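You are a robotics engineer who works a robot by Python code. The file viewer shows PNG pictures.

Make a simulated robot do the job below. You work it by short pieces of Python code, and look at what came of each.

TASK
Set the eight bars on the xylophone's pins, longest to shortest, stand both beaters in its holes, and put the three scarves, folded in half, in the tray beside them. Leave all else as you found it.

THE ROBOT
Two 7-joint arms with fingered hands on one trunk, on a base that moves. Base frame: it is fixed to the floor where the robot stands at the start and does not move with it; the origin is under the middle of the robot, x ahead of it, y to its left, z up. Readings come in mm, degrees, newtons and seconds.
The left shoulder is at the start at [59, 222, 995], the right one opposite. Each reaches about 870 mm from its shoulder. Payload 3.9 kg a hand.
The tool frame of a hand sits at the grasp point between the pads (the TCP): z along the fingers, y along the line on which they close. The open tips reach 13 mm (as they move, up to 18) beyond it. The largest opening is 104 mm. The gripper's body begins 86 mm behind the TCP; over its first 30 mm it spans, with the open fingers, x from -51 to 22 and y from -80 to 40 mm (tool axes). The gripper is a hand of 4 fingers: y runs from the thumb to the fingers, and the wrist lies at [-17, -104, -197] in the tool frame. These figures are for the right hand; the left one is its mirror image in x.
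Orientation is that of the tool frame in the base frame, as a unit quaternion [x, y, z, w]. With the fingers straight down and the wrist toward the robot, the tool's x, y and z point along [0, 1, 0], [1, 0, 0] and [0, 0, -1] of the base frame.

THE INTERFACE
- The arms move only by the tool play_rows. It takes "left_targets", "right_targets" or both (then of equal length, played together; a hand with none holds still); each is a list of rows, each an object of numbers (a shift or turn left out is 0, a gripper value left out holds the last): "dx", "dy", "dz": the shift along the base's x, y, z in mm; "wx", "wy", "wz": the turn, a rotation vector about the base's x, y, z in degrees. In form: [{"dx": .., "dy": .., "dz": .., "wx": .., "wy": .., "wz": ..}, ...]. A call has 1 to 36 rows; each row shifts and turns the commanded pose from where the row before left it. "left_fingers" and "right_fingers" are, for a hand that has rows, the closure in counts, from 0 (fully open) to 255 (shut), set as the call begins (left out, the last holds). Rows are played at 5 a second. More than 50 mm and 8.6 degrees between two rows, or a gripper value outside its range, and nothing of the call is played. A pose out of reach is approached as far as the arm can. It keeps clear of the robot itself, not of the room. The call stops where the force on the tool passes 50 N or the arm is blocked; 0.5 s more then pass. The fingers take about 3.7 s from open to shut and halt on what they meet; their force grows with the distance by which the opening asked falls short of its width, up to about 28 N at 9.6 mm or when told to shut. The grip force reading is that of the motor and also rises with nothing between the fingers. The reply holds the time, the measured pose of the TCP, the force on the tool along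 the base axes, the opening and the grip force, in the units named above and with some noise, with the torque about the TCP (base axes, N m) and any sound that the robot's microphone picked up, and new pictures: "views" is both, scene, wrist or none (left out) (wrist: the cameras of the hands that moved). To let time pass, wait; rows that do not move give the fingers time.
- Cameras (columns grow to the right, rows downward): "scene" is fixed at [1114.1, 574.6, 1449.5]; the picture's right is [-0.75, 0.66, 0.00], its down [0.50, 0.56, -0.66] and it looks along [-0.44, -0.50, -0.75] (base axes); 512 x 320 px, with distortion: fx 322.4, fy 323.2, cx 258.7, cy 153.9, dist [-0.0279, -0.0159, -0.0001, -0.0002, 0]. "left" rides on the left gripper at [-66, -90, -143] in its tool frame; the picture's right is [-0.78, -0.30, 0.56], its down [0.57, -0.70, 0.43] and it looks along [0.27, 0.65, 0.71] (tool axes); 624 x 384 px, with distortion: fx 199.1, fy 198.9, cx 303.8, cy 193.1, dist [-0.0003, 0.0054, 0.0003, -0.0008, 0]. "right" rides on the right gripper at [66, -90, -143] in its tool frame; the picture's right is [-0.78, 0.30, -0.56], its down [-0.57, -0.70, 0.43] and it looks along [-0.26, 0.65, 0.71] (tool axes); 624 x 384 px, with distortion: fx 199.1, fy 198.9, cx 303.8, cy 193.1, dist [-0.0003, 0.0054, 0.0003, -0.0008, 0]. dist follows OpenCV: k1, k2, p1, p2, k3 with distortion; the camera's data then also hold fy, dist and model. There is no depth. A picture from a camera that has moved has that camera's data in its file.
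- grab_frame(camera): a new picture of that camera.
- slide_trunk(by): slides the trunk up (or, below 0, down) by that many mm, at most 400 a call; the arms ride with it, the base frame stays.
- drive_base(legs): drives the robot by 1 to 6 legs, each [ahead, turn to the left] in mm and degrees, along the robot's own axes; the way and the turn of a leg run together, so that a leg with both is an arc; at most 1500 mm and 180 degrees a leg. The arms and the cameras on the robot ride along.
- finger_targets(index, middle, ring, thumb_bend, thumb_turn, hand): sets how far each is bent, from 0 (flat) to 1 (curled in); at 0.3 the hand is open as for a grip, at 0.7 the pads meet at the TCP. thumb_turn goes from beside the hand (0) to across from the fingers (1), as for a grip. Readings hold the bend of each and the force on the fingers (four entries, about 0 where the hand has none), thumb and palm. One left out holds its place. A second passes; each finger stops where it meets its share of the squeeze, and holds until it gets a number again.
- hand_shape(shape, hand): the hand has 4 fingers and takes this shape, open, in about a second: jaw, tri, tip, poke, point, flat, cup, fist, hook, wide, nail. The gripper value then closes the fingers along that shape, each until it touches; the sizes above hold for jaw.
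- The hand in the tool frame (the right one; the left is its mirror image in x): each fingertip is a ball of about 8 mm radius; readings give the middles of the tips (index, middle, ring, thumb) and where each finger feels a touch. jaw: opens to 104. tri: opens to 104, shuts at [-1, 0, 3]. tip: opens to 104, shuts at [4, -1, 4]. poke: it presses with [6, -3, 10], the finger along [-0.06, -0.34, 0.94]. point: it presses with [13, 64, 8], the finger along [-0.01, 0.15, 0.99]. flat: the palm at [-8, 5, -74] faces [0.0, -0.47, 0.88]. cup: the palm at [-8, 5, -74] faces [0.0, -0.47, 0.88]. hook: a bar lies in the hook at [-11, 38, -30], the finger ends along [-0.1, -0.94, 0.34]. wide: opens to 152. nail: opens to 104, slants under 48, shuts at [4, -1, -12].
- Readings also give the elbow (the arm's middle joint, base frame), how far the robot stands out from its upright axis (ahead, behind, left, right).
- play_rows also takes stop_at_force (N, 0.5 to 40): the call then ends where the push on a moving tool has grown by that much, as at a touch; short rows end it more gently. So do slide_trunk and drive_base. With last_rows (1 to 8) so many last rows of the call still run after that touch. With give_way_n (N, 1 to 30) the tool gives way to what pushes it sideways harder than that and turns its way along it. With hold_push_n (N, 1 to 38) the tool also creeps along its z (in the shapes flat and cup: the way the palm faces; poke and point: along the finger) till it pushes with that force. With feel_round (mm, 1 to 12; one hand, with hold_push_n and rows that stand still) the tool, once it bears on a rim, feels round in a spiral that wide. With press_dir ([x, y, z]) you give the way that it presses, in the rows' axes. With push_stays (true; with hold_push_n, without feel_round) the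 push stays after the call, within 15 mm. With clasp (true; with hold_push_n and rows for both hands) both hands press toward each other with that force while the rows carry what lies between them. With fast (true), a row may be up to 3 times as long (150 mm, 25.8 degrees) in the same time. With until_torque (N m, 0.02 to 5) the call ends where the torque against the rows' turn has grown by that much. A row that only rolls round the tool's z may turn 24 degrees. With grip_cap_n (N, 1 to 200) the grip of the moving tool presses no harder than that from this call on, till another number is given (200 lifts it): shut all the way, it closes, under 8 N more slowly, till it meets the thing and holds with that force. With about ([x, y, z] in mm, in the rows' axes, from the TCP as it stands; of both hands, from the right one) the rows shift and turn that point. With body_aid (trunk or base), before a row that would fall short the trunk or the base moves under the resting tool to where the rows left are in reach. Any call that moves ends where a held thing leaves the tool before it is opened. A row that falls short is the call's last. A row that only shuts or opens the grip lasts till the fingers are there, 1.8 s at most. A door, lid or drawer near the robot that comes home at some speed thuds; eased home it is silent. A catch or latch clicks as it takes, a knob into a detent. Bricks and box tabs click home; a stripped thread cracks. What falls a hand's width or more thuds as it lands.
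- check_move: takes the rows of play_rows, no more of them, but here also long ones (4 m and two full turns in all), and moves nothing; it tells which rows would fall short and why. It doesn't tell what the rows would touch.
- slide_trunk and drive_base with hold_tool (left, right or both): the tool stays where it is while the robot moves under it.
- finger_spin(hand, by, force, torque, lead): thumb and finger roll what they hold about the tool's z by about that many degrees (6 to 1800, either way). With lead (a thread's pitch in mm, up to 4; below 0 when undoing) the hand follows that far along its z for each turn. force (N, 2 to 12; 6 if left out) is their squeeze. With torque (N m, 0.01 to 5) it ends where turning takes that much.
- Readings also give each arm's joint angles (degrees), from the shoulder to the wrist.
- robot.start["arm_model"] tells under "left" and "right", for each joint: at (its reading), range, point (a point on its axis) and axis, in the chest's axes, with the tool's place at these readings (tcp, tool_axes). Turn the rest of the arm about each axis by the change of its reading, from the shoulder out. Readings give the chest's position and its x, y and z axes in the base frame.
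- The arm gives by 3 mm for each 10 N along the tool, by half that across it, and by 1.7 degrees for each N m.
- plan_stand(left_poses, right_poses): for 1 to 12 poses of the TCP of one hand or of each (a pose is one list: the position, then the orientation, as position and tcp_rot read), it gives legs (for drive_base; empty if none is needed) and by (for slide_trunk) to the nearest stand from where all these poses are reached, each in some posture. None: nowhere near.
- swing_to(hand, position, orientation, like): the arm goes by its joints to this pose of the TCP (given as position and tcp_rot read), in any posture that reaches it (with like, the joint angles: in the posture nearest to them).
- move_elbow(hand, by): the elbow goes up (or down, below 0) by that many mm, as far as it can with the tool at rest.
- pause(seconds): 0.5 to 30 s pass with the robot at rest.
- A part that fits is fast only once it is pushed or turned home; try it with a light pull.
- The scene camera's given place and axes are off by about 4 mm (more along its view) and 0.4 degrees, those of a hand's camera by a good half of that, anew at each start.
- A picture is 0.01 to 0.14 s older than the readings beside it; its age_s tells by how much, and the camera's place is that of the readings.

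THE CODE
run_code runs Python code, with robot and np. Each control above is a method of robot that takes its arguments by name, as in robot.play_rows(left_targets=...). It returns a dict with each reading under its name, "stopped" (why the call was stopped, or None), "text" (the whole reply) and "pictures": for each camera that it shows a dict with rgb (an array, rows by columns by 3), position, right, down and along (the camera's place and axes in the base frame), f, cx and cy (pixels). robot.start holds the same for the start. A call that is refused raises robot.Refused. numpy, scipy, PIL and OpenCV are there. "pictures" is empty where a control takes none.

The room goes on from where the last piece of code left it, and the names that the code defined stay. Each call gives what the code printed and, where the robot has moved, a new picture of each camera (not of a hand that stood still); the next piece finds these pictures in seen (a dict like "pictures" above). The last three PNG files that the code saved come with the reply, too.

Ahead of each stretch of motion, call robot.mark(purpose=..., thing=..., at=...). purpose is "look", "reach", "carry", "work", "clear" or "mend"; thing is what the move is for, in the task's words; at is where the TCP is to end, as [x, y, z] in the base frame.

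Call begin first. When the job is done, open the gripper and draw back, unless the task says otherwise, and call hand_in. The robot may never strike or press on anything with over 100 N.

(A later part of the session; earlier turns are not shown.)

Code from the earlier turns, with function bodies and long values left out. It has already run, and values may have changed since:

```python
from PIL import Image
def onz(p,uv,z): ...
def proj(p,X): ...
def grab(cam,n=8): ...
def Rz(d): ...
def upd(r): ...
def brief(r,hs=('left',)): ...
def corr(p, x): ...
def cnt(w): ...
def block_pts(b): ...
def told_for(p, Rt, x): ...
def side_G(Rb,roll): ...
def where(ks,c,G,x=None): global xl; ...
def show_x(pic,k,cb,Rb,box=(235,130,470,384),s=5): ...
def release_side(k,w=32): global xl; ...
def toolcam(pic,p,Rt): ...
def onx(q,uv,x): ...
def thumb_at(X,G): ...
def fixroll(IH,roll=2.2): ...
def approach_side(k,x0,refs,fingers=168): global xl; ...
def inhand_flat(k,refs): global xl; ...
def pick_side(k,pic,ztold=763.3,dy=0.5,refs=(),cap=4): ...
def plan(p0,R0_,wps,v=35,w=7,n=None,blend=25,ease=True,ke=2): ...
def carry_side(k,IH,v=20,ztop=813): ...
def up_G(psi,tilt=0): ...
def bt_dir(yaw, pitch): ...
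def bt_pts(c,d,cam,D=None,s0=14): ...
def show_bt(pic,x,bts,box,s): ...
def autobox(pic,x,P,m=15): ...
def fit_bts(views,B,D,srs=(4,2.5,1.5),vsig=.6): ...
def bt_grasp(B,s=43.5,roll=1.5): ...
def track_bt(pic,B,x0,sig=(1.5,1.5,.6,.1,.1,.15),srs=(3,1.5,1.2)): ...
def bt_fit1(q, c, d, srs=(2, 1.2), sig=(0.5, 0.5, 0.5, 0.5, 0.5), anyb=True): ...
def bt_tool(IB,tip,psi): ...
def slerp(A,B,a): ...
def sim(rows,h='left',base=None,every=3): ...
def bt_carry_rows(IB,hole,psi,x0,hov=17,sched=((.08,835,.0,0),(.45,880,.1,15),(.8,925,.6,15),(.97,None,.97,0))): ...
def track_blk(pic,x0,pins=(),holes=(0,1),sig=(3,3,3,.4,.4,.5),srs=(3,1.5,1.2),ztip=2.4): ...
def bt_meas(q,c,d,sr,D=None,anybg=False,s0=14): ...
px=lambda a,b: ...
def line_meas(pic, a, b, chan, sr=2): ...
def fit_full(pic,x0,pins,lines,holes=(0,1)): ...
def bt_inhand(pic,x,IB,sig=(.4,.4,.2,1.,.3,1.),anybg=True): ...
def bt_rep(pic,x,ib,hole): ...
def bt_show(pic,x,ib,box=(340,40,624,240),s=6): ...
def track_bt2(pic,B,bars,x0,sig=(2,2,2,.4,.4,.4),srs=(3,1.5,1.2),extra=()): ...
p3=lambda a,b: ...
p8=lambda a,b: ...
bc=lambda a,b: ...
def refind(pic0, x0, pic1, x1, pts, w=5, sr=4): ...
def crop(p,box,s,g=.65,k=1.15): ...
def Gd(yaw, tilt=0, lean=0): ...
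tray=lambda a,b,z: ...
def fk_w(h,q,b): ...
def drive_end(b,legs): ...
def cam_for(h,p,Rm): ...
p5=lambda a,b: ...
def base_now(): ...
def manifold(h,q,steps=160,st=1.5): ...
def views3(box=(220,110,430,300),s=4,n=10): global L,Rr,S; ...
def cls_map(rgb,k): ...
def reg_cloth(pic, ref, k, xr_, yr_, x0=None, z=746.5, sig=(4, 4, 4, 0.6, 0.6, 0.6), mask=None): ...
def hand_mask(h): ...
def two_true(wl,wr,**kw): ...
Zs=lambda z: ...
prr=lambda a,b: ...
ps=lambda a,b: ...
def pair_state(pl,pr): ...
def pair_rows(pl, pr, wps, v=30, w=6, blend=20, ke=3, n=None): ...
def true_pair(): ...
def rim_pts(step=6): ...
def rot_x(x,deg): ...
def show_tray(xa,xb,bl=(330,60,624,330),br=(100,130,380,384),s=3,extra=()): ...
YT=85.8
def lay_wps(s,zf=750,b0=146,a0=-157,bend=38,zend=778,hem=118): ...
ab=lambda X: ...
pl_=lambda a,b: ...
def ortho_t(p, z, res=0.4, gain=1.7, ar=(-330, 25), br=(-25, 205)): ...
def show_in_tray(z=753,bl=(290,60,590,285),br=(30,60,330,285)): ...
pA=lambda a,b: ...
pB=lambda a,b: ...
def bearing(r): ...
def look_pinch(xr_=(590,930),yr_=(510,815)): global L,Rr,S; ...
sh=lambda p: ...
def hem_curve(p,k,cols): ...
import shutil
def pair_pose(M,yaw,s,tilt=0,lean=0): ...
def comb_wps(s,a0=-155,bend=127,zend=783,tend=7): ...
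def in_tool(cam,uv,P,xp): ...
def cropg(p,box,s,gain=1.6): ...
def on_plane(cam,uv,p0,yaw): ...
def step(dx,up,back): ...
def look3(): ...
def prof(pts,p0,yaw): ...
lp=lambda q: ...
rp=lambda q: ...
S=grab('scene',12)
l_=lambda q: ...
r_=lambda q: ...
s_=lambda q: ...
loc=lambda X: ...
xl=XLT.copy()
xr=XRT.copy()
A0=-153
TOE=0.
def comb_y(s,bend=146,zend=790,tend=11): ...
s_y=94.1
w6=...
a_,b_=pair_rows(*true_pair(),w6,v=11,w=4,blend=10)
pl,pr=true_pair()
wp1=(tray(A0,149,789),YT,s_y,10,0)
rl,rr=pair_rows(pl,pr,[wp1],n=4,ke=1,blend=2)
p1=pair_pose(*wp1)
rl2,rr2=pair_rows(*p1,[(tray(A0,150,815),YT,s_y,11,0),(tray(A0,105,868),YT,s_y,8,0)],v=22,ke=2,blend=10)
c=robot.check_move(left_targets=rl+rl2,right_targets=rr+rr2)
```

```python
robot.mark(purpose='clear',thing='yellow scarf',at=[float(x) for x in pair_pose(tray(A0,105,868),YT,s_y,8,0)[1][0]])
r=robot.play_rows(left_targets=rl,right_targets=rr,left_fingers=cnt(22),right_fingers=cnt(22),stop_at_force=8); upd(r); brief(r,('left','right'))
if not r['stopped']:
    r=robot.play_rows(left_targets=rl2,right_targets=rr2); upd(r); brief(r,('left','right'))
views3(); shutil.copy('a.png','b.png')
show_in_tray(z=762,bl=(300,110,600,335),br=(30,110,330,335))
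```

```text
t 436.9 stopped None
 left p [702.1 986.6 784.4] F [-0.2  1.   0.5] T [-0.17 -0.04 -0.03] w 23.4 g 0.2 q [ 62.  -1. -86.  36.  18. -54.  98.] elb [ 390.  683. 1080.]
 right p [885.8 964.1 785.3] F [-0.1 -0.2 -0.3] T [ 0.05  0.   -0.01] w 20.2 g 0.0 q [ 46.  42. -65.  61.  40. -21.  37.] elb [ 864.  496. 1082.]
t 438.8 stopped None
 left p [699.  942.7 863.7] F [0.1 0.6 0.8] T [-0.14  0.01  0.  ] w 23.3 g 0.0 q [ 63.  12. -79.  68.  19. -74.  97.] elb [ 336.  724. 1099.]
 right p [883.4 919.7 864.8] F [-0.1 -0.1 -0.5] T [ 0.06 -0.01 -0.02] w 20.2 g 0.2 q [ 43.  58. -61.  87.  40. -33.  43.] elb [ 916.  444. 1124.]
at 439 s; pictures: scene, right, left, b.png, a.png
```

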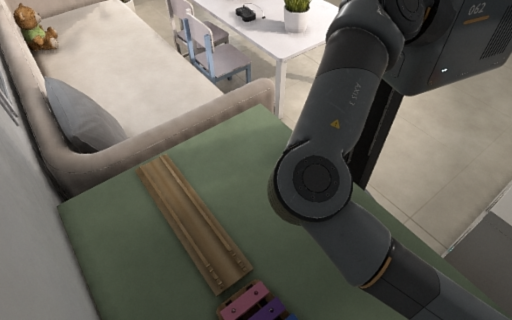

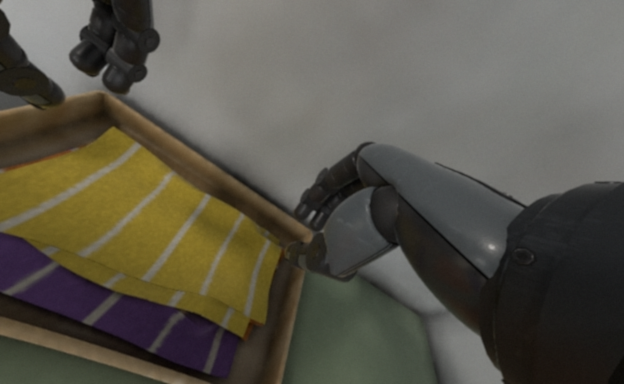

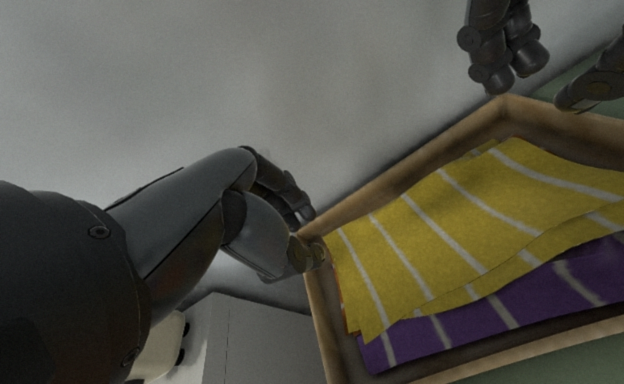

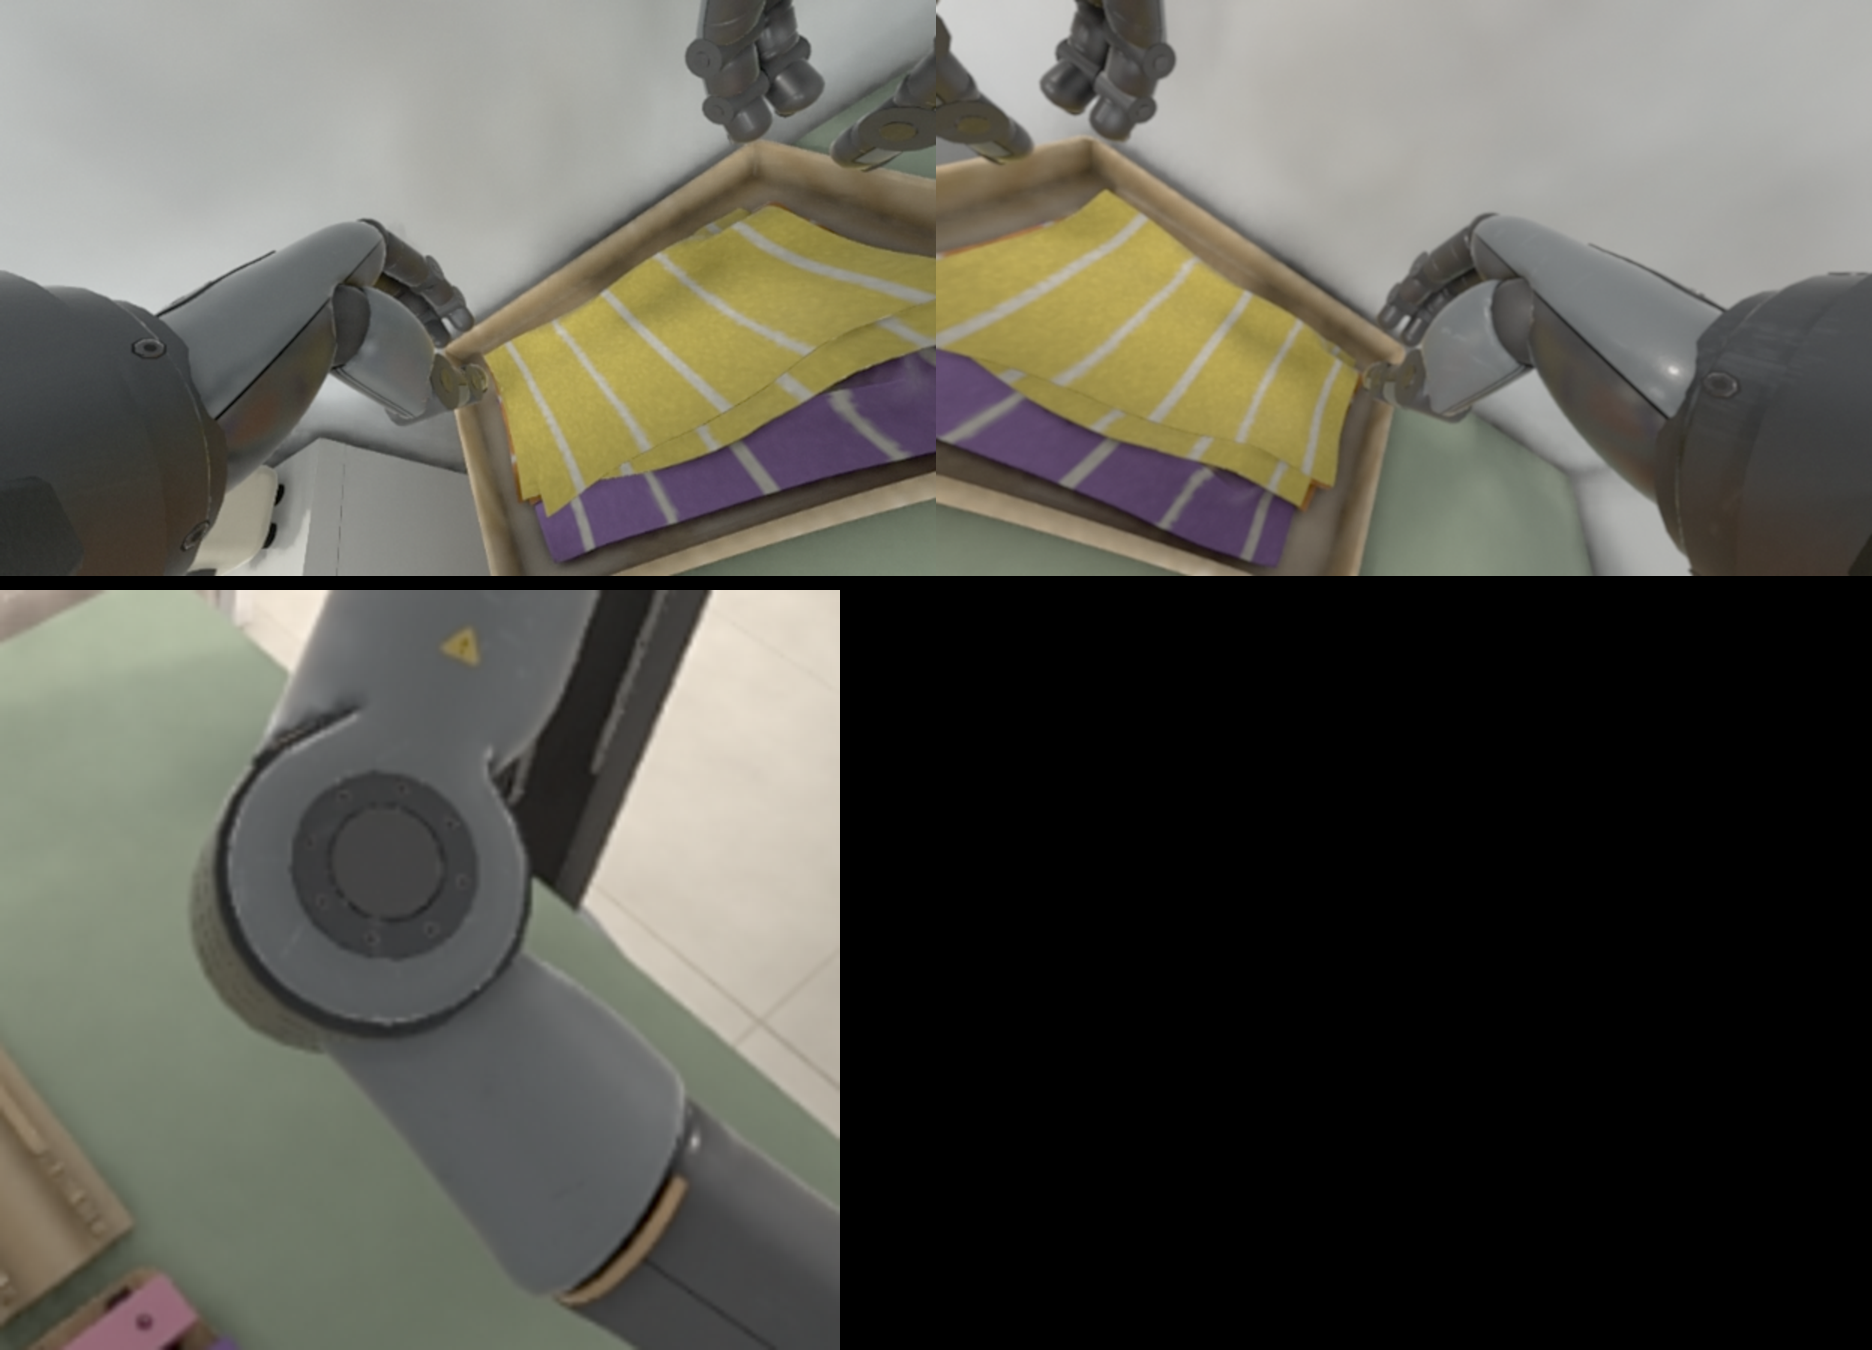

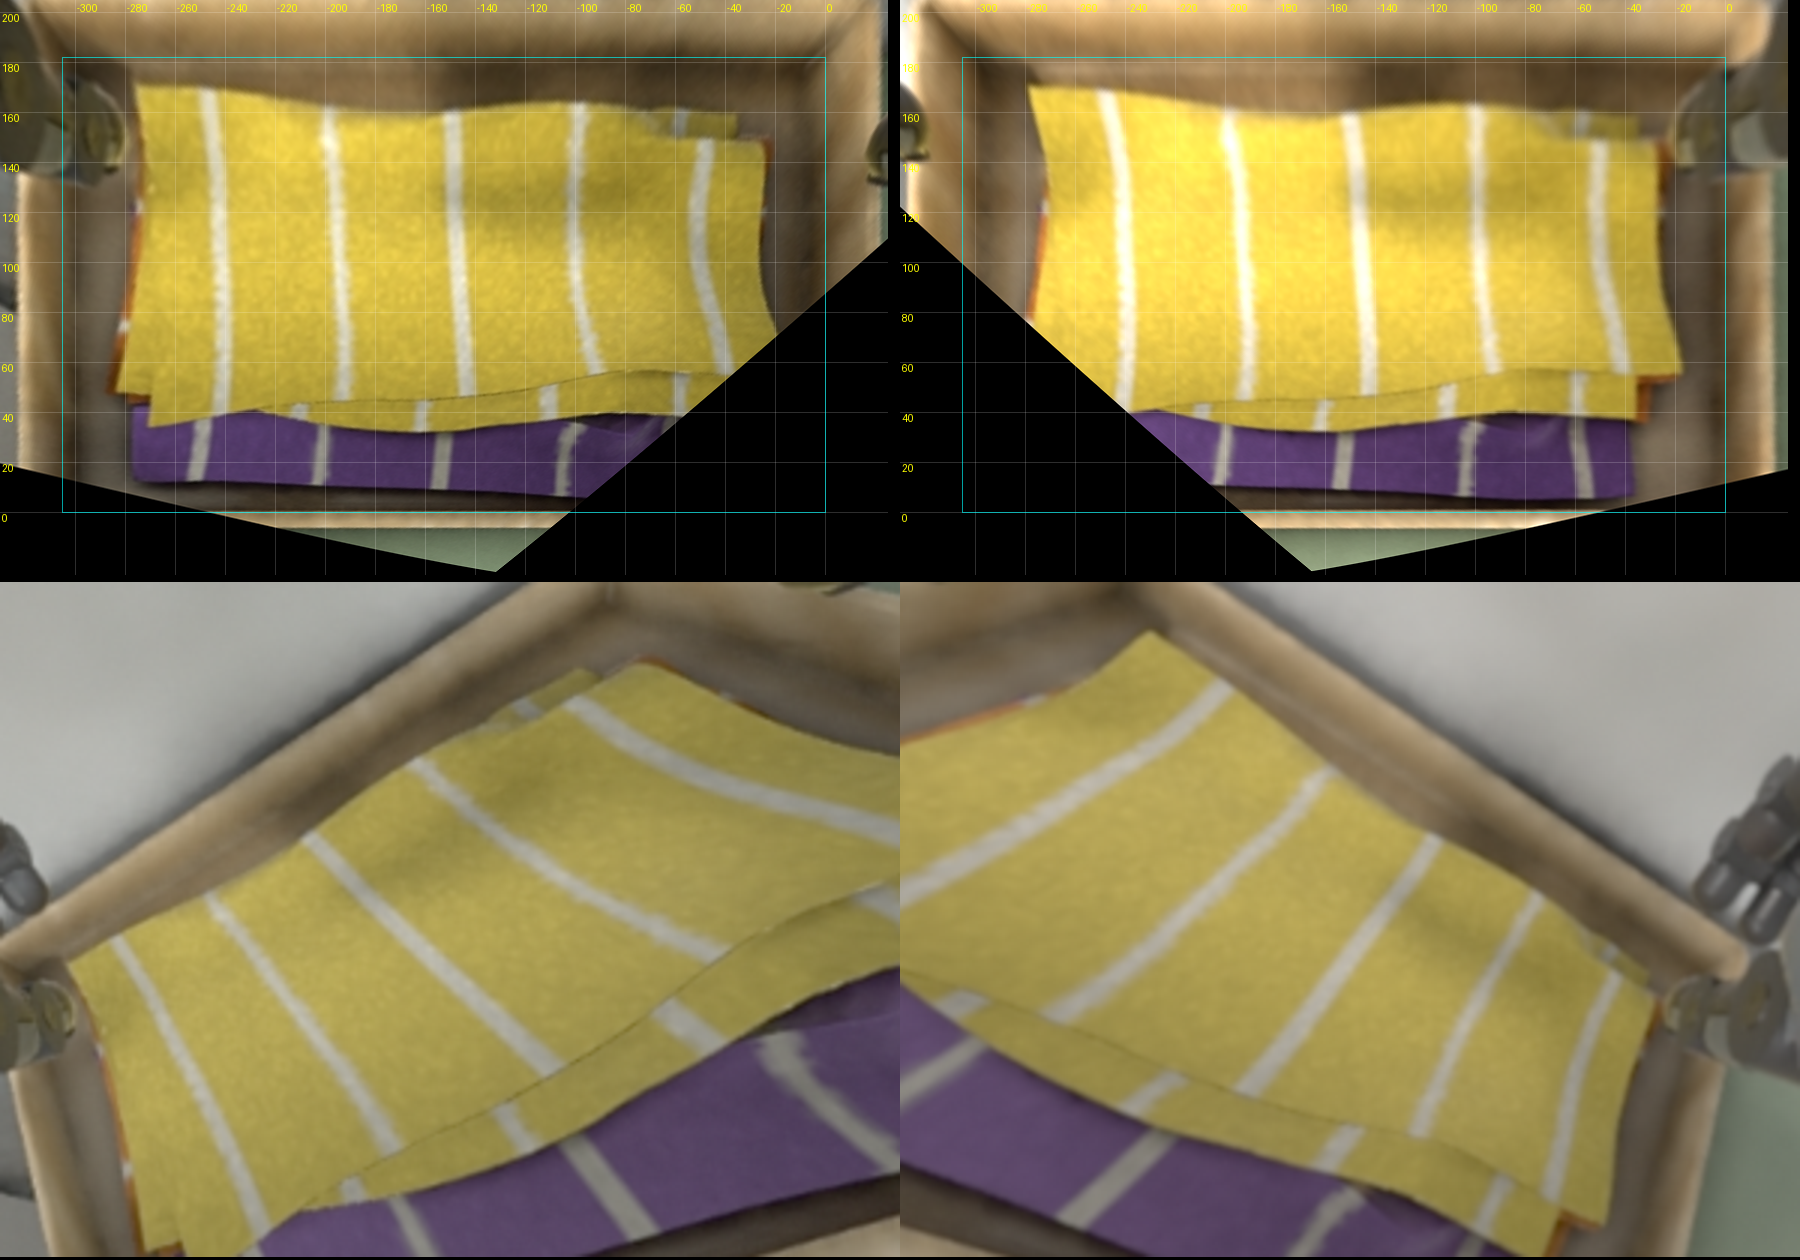

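```python
L=grab('left',24); Rr=grab('right',24)
W=Image.new('RGB',(1800,900))
W.paste(cropg(L,(325,295,400,384),10),(0,0)); W.paste(cropg(Rr,(210,280,290,369),10),(900,0)); W.save('a.png')
```

```text
at 439 s; pictures: a.png
```

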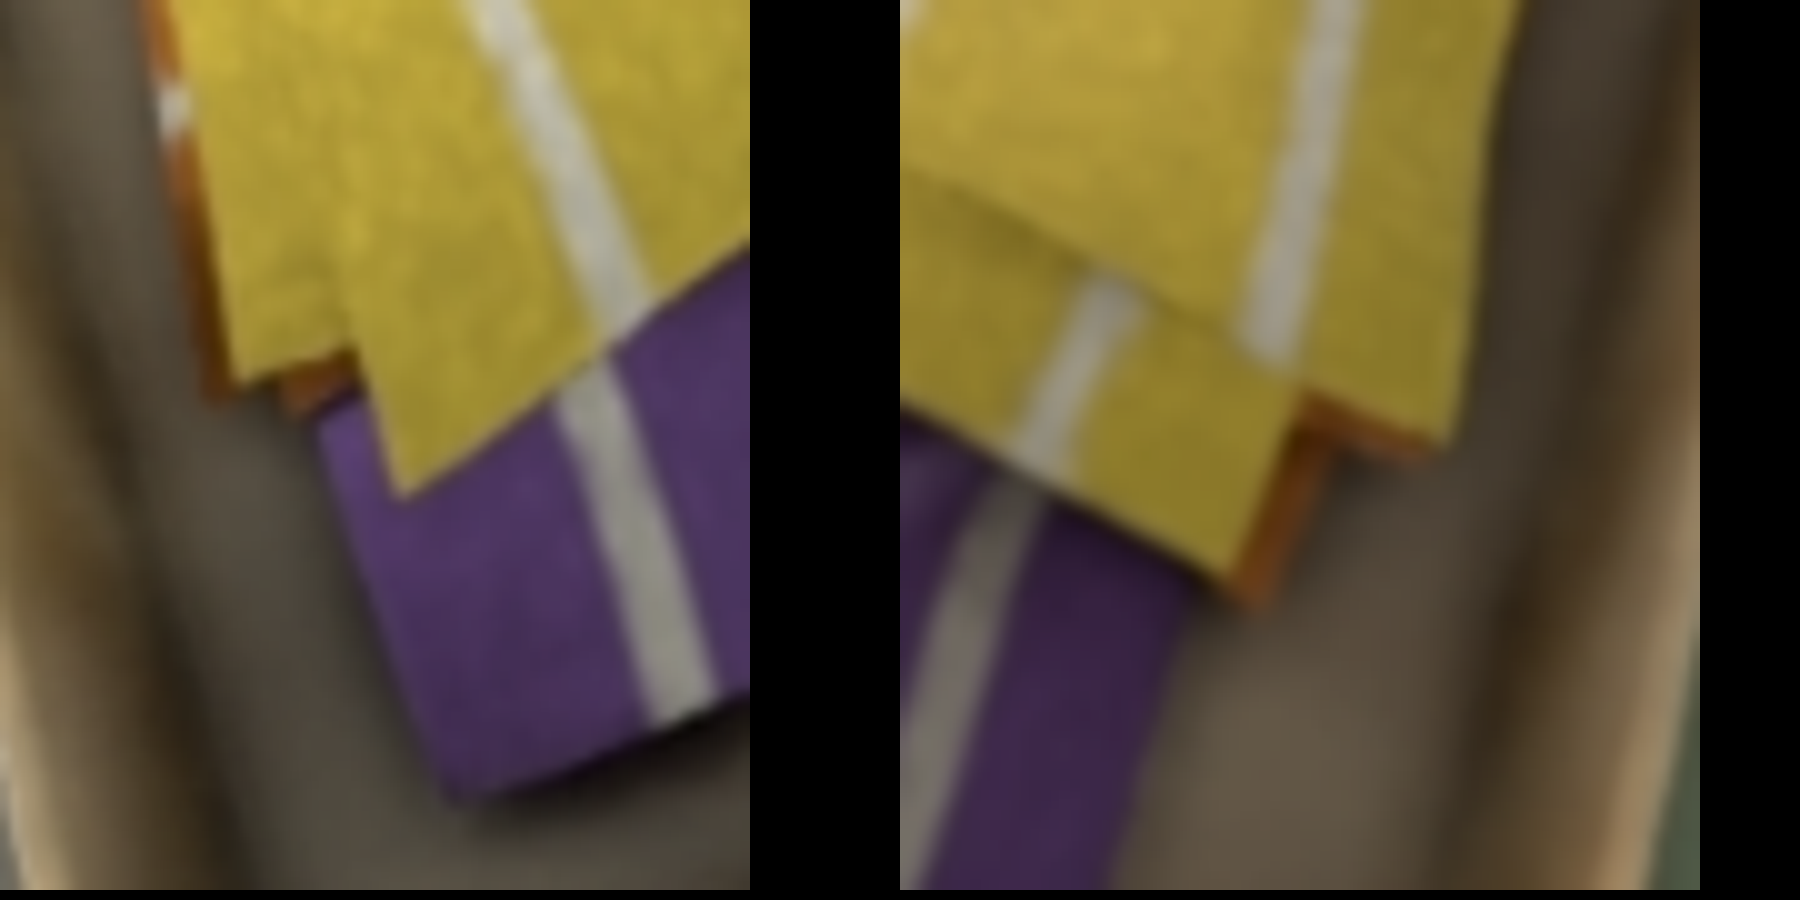

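```python
Lc=corr(L,xl); Rc=corr(Rr,xr)
for z in (758,763,768):
    a=onz(Lc,np.array([348.3,333.0]),z); b=onz(Lc,np.array([364.7,344.5]),z)
    c=onz(Rc,np.array([264.5,324.3]),z); d=onz(Rc,np.array([242.3,337.0]),z)
    o1=onz(Rc,np.array([262.0,326.0]),z); o2=onz(Rc,np.array([245.5,340.3]),z)
    print(z,ab(a),ab(b),np.linalg.norm(a-b).round(1),ab(c),ab(d),np.linalg.norm(c-d).round(1),'orange',np.linalg.norm(o1-o2).round(1))
W=Image.new('RGB',(1800,1160)); W.paste(ortho_t(Lc,760),(0,0)); W.paste(ortho_t(Rc,760,gain=1.6),(900,0)); W.paste(ortho_t(Lc,770),(0,580)); W.paste(ortho_t(Rc,770,gain=1.6),(900,580)); W.save('a.png')
```

```text
758 [-285.4   49.1  758. ] [-272.2   34.8  758. ] 19.5 [-15.1  56.6 758. ] [-34.6  38.4 758. ] 26.6 orange 21.3
763 [-283.2   48.   763. ] [-270.3   34.   763. ] 19.1 [-17.4  55.3 763. ] [-36.5  37.5 763. ] 26.0 orange 20.8
768 [-281.1   46.9  768. ] [-268.4   33.1  768. ] 18.7 [-19.7  54.  768. ] [-38.3  36.6 768. ] 25.5 orange 20.4
at 439 s; pictures: a.png
```

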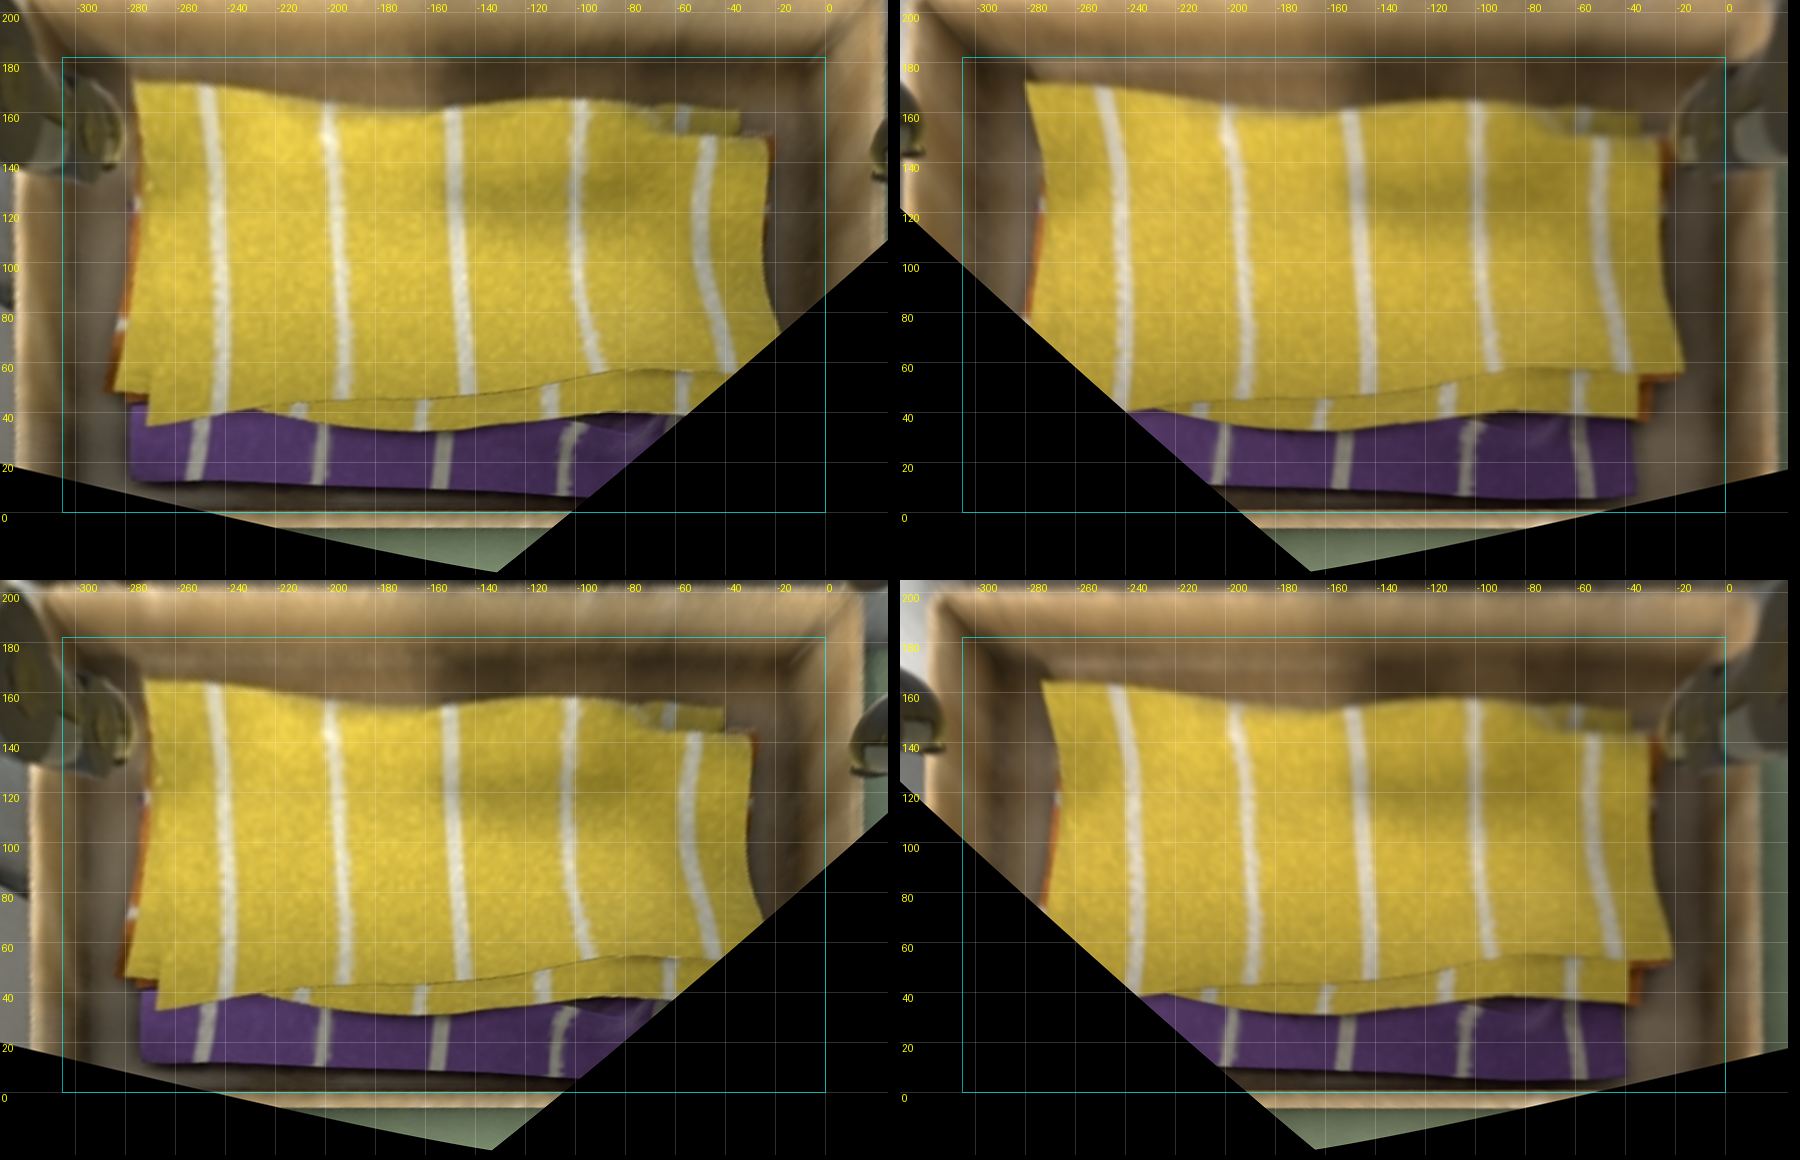

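```python
bn=base_now(); print(bn)
B=np.array([427.,333.,0]); h=72.
M2=B+Rz(h)@np.array([500,-140,885.]); print(M2, ab(M2))
pl,pr=true_pair()
rl,rr=pair_rows(pl,pr,[(M2,h-7,s_y+12,3,0)],v=30,ke=2)
print(len(rl), pair_pose(M2,h-7,s_y+12,3,0))
c=robot.check_move(left_targets=rl,right_targets=rr); print(c['text'])
```

```text
(427.2, 332.2, 72.21734685935363, 1222.6)
[714.66 765.27 885.  ] [-219.2  -64.2  885. ]
9 ((array([618.5 , 810.11, 885.  ]), array([[-0.91,  0.42,  0.02],
       [ 0.42,  0.91,  0.05],
       [ 0.  ,  0.05, -1.  ]])), (array([810.82, 720.43, 885.  ]), array([[-0.91,  0.42,  0.02],
       [ 0.42,  0.91,  0.05],
       [ 0.  ,  0.05, -1.  ]])))
every row is in reach
left fingertips at the last pose, as now bent (base frame): [[633.0, 829.0, 878.0], [615.0, 837.0, 879.0], [586.0, 820.0, 934.0], [609.0, 798.0, 877.0]]
right fingertips at the last pose, as now bent (base frame): [[806.0, 740.0, 879.0], [823.0, 731.0, 879.0], [828.0, 697.0, 935.0], [797.0, 702.0, 877.0]]
at 439 s; pictures: scene
```

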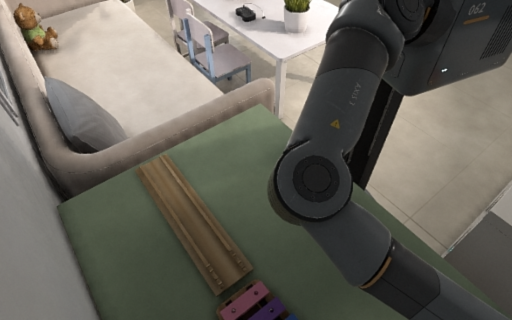

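```python
M2=B+Rz(h)@np.array([510,-140,872.])
pl,pr=true_pair()
rl,rr=pair_rows(pl,pr,[(M2,h-7,s_y,3,0)],v=20,ke=3)
c=robot.check_move(left_targets=rl,right_targets=rr); print(len(rl),c['text'].split('\n')[0])
if c['text'].startswith('every row is in reach'):
    robot.mark(purpose='clear',thing='scarves in the tray',at=[float(x) for x in pair_pose(M2,h-7,s_y,3,0)[1][0]])
    r=robot.play_rows(left_targets=rl,right_targets=rr,left_fingers=0,right_fingers=0); upd(r); brief(r,('left','right'))
views3(box=(120,130,430,320))
```

```text
13 every row is in reach
t 441.8 stopped None
 left p [631.6 820.2 867.4] F [-0.1  1.1  1.3] T [-0.23  0.05 -0.03] w 95.1 g 0.1 q [ 54.  34. -82. 108.  16. -75.  89.] elb [ 219.  736. 1092.]
 right p [797.5 733.3 868.7] F [-0.2  0.  -0.1] T [-0.01 -0.01 -0.02] w 94.6 g 0.1 q [ 16.  71. -52. 129.  10. -63.  82.] elb [ 934.  321. 1121.]
at 442 s; pictures: scene, right, left, a.png
```

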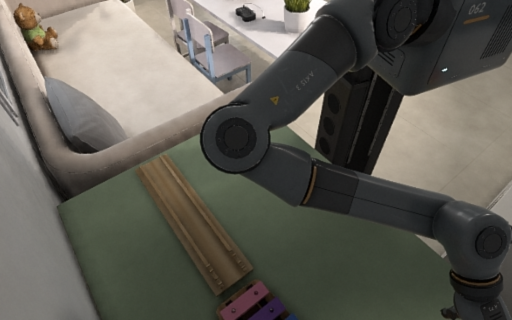

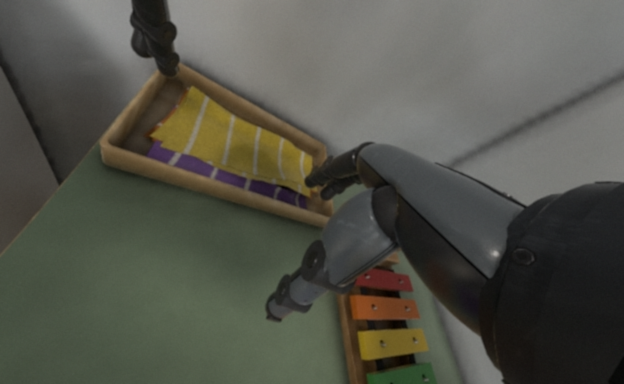

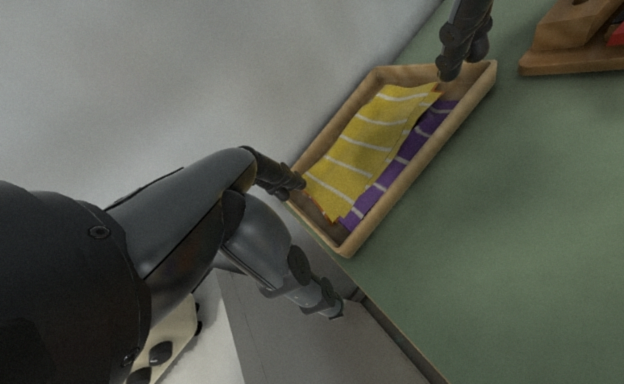

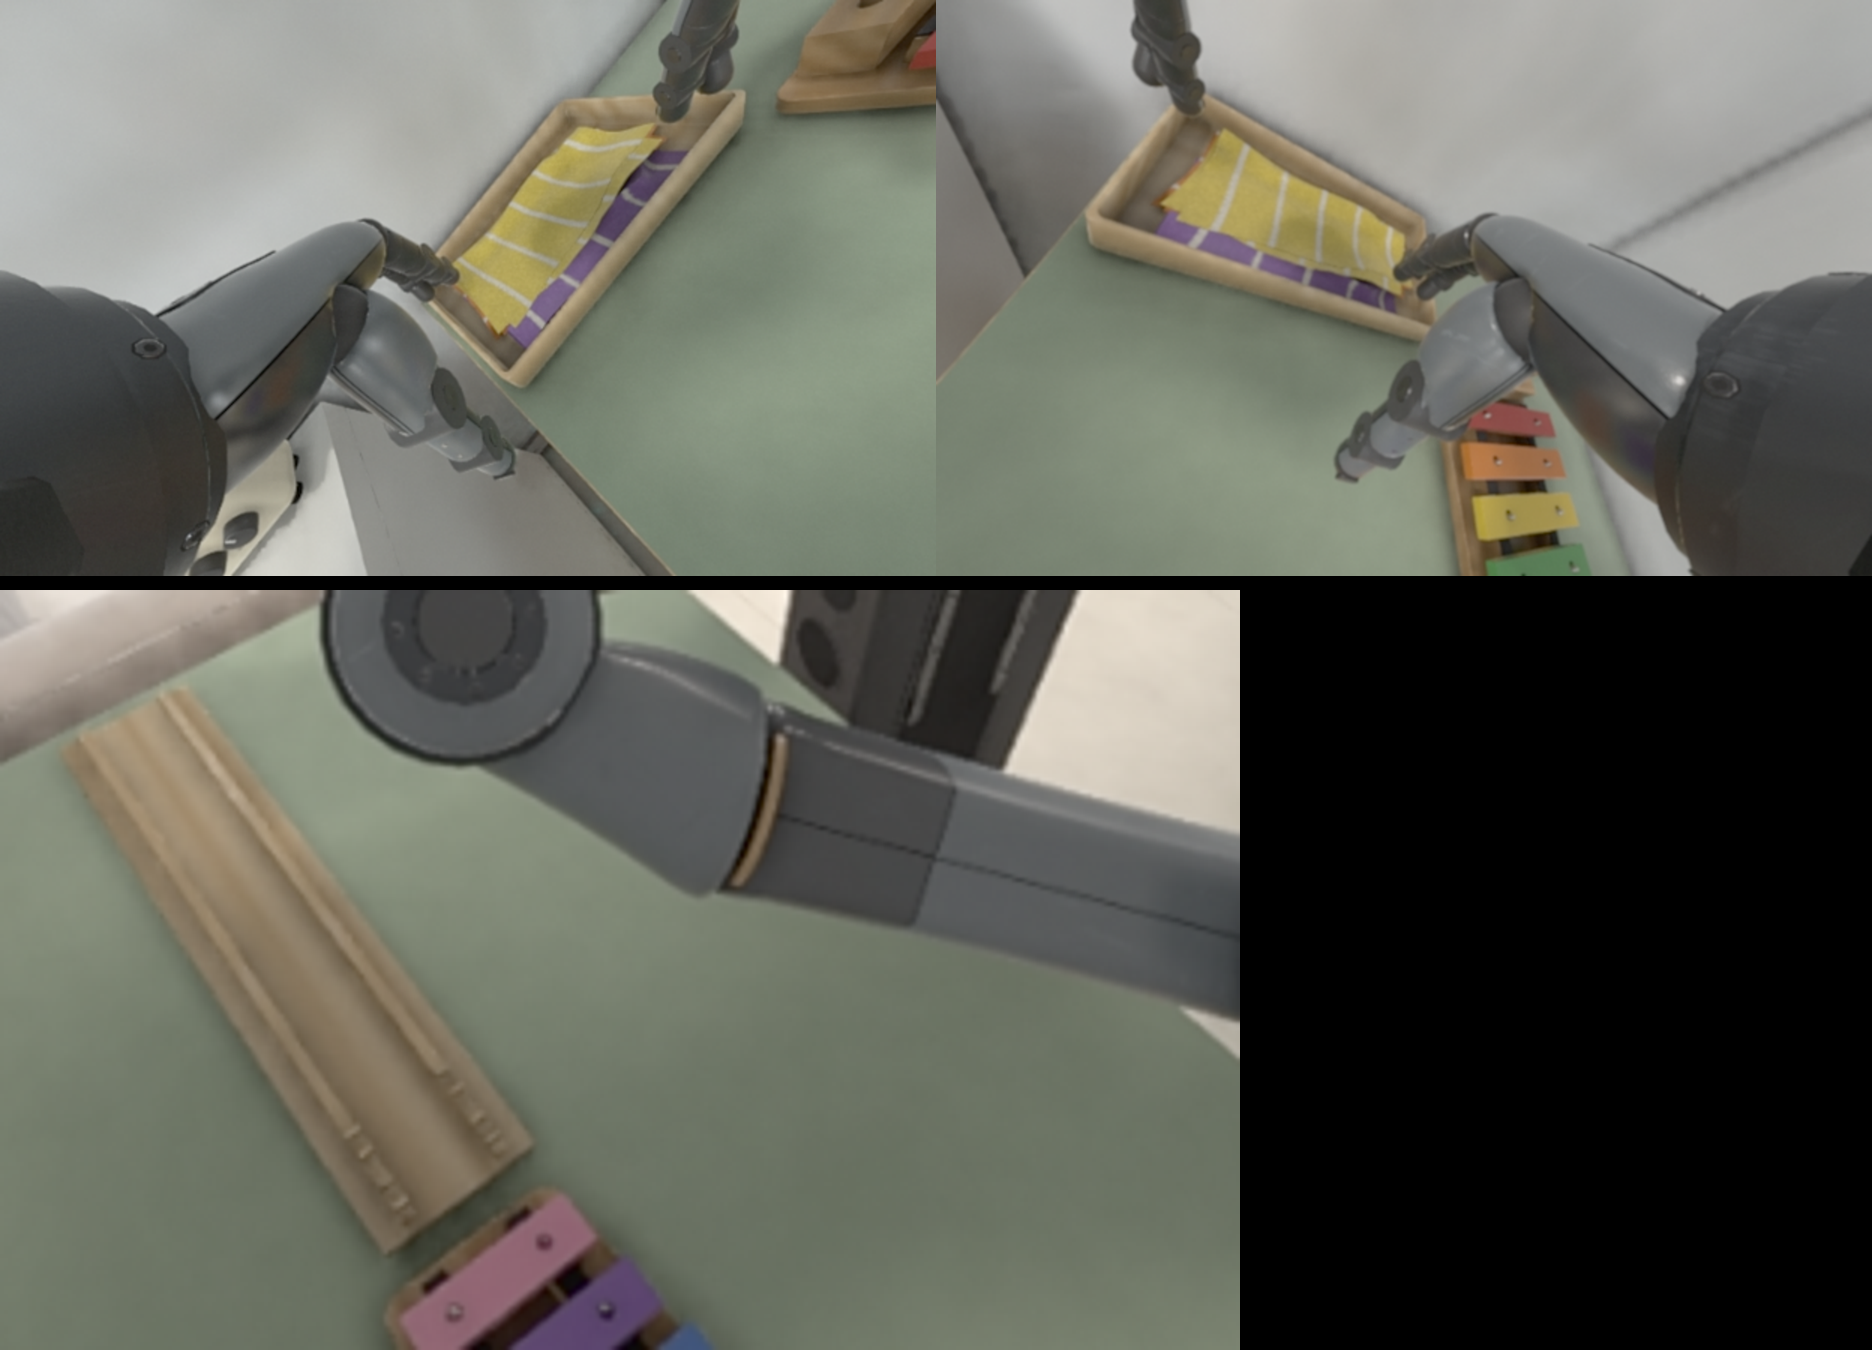

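```python
Lc=corr(L,xl); Rc=corr(Rr,xr)
for X in [(996,767,908),(1065,762,908),(996,767,800),(1065,762,800),(996,767,850),(1065,762,850)]:
    print(X,proj(Lc,np.array(X,float)).round(0),proj(Rc,np.array(X,float)).round(0),proj(S,np.array(X,float)).round(0))
W=Image.new('RGB',(1800,900))
W.paste(cropg(L,(500,0,624,90),7,gain=2),(0,0)); W.paste(cropg(Rr,(320,130,470,280),6,gain=1.8),(900,0)); W.save('a.png')
```

```text
(996, 767, 908) [ 689. -251.] [430. 220.] [434. 486.]
(1065, 762, 908) [ 854. -447.] [452. 231.] [396. 529.]
(996, 767, 800) [583.  -9.] [367. 243.] [405. 479.]
(1065, 762, 800) [639. -73.] [391. 250.] [372. 515.]
(996, 767, 850) [613. -84.] [393. 234.] [417. 482.]
(1065, 762, 850) [ 694. -176.] [416. 242.] [382. 522.]
at 442 s; pictures: a.png
```

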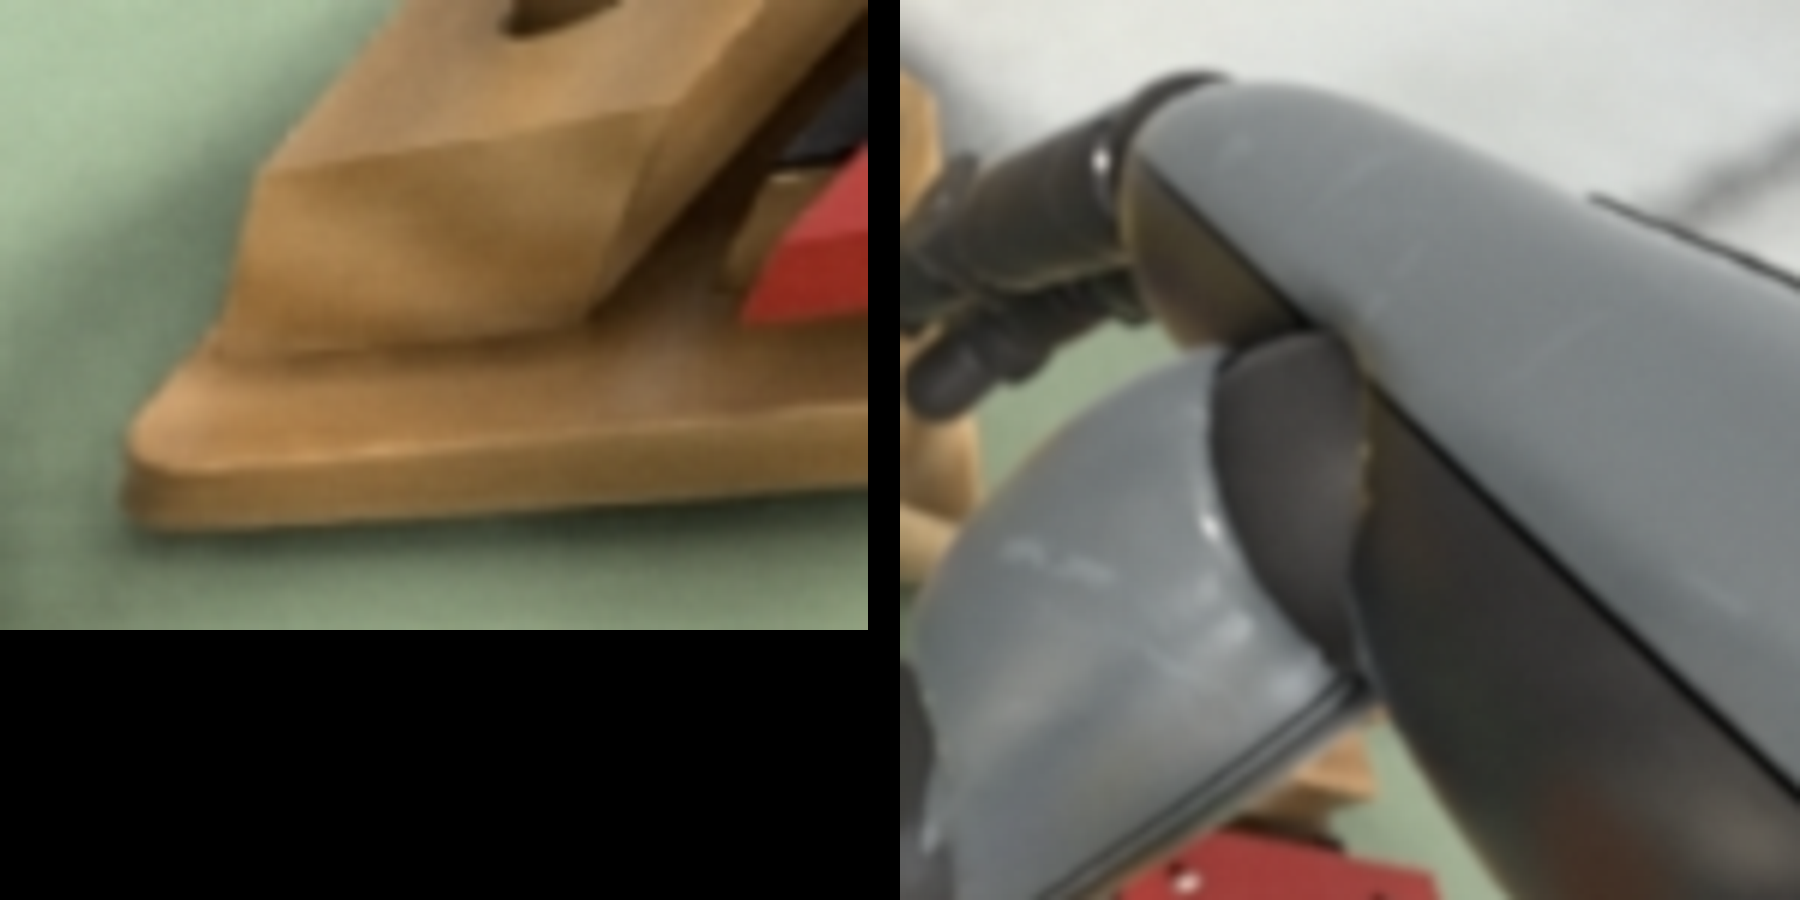

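```python
pl,pr=true_pair(); Mc,yc,sc=pair_state(pl,pr); print(Mc,yc,sc); print([l for l in r['text'].split('\n') if 'sound' in l.lower() or 'hear' in l.lower()])
def cam_at(pic,p0,p1):
    q=dict(pic); D=p1[1]@p0[1].T
    q['position']=p1[0]+D@(np.array(pic['position'])-p0[0])
    for k in ('right','down','along'): q[k]=D@np.array(pic[k])
    return q
pts=np.array([(996,767,908),(1065,762,908),(996,767,790),(1065,762,790)],float)
for dz,dy in [(60,0),(100,0),(140,0),(60,-10),(100,-10),(80,-15),(120,-15)]:
    P=pair_pose(Mc+[0,0,dz],yc+dy,sc,3,0)
    rl,rr=pair_rows(pl,pr,[(Mc+[0,0,dz],yc+dy,sc,3,0)],v=25,ke=2)
    print(dz,dy,proj(cam_at(Lc,pl,P[0]),pts).round(0).tolist(),proj(cam_at(Rc,pr,P[1]),pts).round(0).tolist())
```

```text
[717.29 774.18 872.13] 65.09176387250369 93.67495418058179
[]
60 0 [[611.0, -78.0], [690.0, -168.0], [558.0, 57.0], [598.0, 12.0]] [[393.0, 234.0], [416.0, 241.0], [340.0, 253.0], [364.0, 258.0]]
100 0 [[586.0, -18.0], [645.0, -84.0], [549.0, 84.0], [584.0, 44.0]] [[372.0, 241.0], [396.0, 248.0], [327.0, 258.0], [350.0, 262.0]]
140 0 [[570.0, 26.0], [617.0, -28.0], [542.0, 106.0], [573.0, 70.0]] [[355.0, 247.0], [379.0, 253.0], [316.0, 262.0], [338.0, 266.0]]
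60 -10 [[522.0, -40.0], [553.0, -91.0], [505.0, 64.0], [526.0, 28.0]] [[383.0, 206.0], [404.0, 210.0], [335.0, 229.0], [357.0, 231.0]]
100 -10 [[515.0, 4.0], [541.0, -40.0], [502.0, 87.0], [520.0, 54.0]] [[364.0, 215.0], [386.0, 218.0], [323.0, 235.0], [344.0, 236.0]]
80 -15 [[488.0, -4.0], [507.0, -44.0], [482.0, 79.0], [496.0, 48.0]] [[368.0, 198.0], [388.0, 200.0], [326.0, 222.0], [346.0, 221.0]]
120 -15 [[485.0, 30.0], [502.0, -6.0], [481.0, 99.0], [494.0, 69.0]] [[352.0, 207.0], [372.0, 208.0], [315.0, 228.0], [335.0, 227.0]]
at 442 s; pictures: none, as the robot has not moved
```

```python
wp=(Mc+[0,0,110],yc-6,sc,6,0)
rl,rr=pair_rows(pl,pr,[wp],v=25,ke=2)
c=robot.check_move(left_targets=rl,right_targets=rr); print(len(rl),c['text'])
if c['text'].startswith('every row is in reach'):
    robot.mark(purpose='clear',thing='xylophone, beaters and tray',at=[float(x) for x in pair_pose(*wp)[1][0]])
    r=robot.play_rows(left_targets=rl,right_targets=rr); upd(r); brief(r,('left','right'))
    L=grab('left',12); Rr=grab('right',12); S=grab('scene',12)
    W=Image.new('RGB',(1872,1500))
    W.paste(cropg(L,(312,0,624,250),3,gain=1.9),(0,0)); W.paste(cropg(Rr,(156,134,468,384),3,gain=1.6),(936,0)); W.paste(cropg(L,(470,0,624,125),6,gain=2),(0,750)); W.save('a.png')
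```

```text
7 every row is in reach
left fingertips at the last pose, as now bent (base frame): [[676.0, 873.0, 982.0], [658.0, 887.0, 981.0], [603.0, 834.0, 1031.0], [606.0, 778.0, 970.0]]
right fingertips at the last pose, as now bent (base frame): [[813.0, 781.0, 983.0], [833.0, 771.0, 981.0], [812.0, 698.0, 1031.0], [762.0, 674.0, 970.0]]
t 446.1 stopped None
 left p [636.5 829.4 978.3] F [-0.5  0.8  1.1] T [-0.17 -0.01 -0.07] w 95.1 g 0.0 q [ 62.  40. -74. 118.  26. -78.  81.] elb [ 208.  756. 1140.]
 right p [792.8 724.9 977.8] F [-0.1 -0.1 -0.2] T [ 0.02 -0.01 -0.02] w 94.6 g 0.0 q [ 20.  80. -42. 143.  23. -77.  86.] elb [ 947.  323. 1168.]
at 447 s; pictures: scene, right, left, a.png
```

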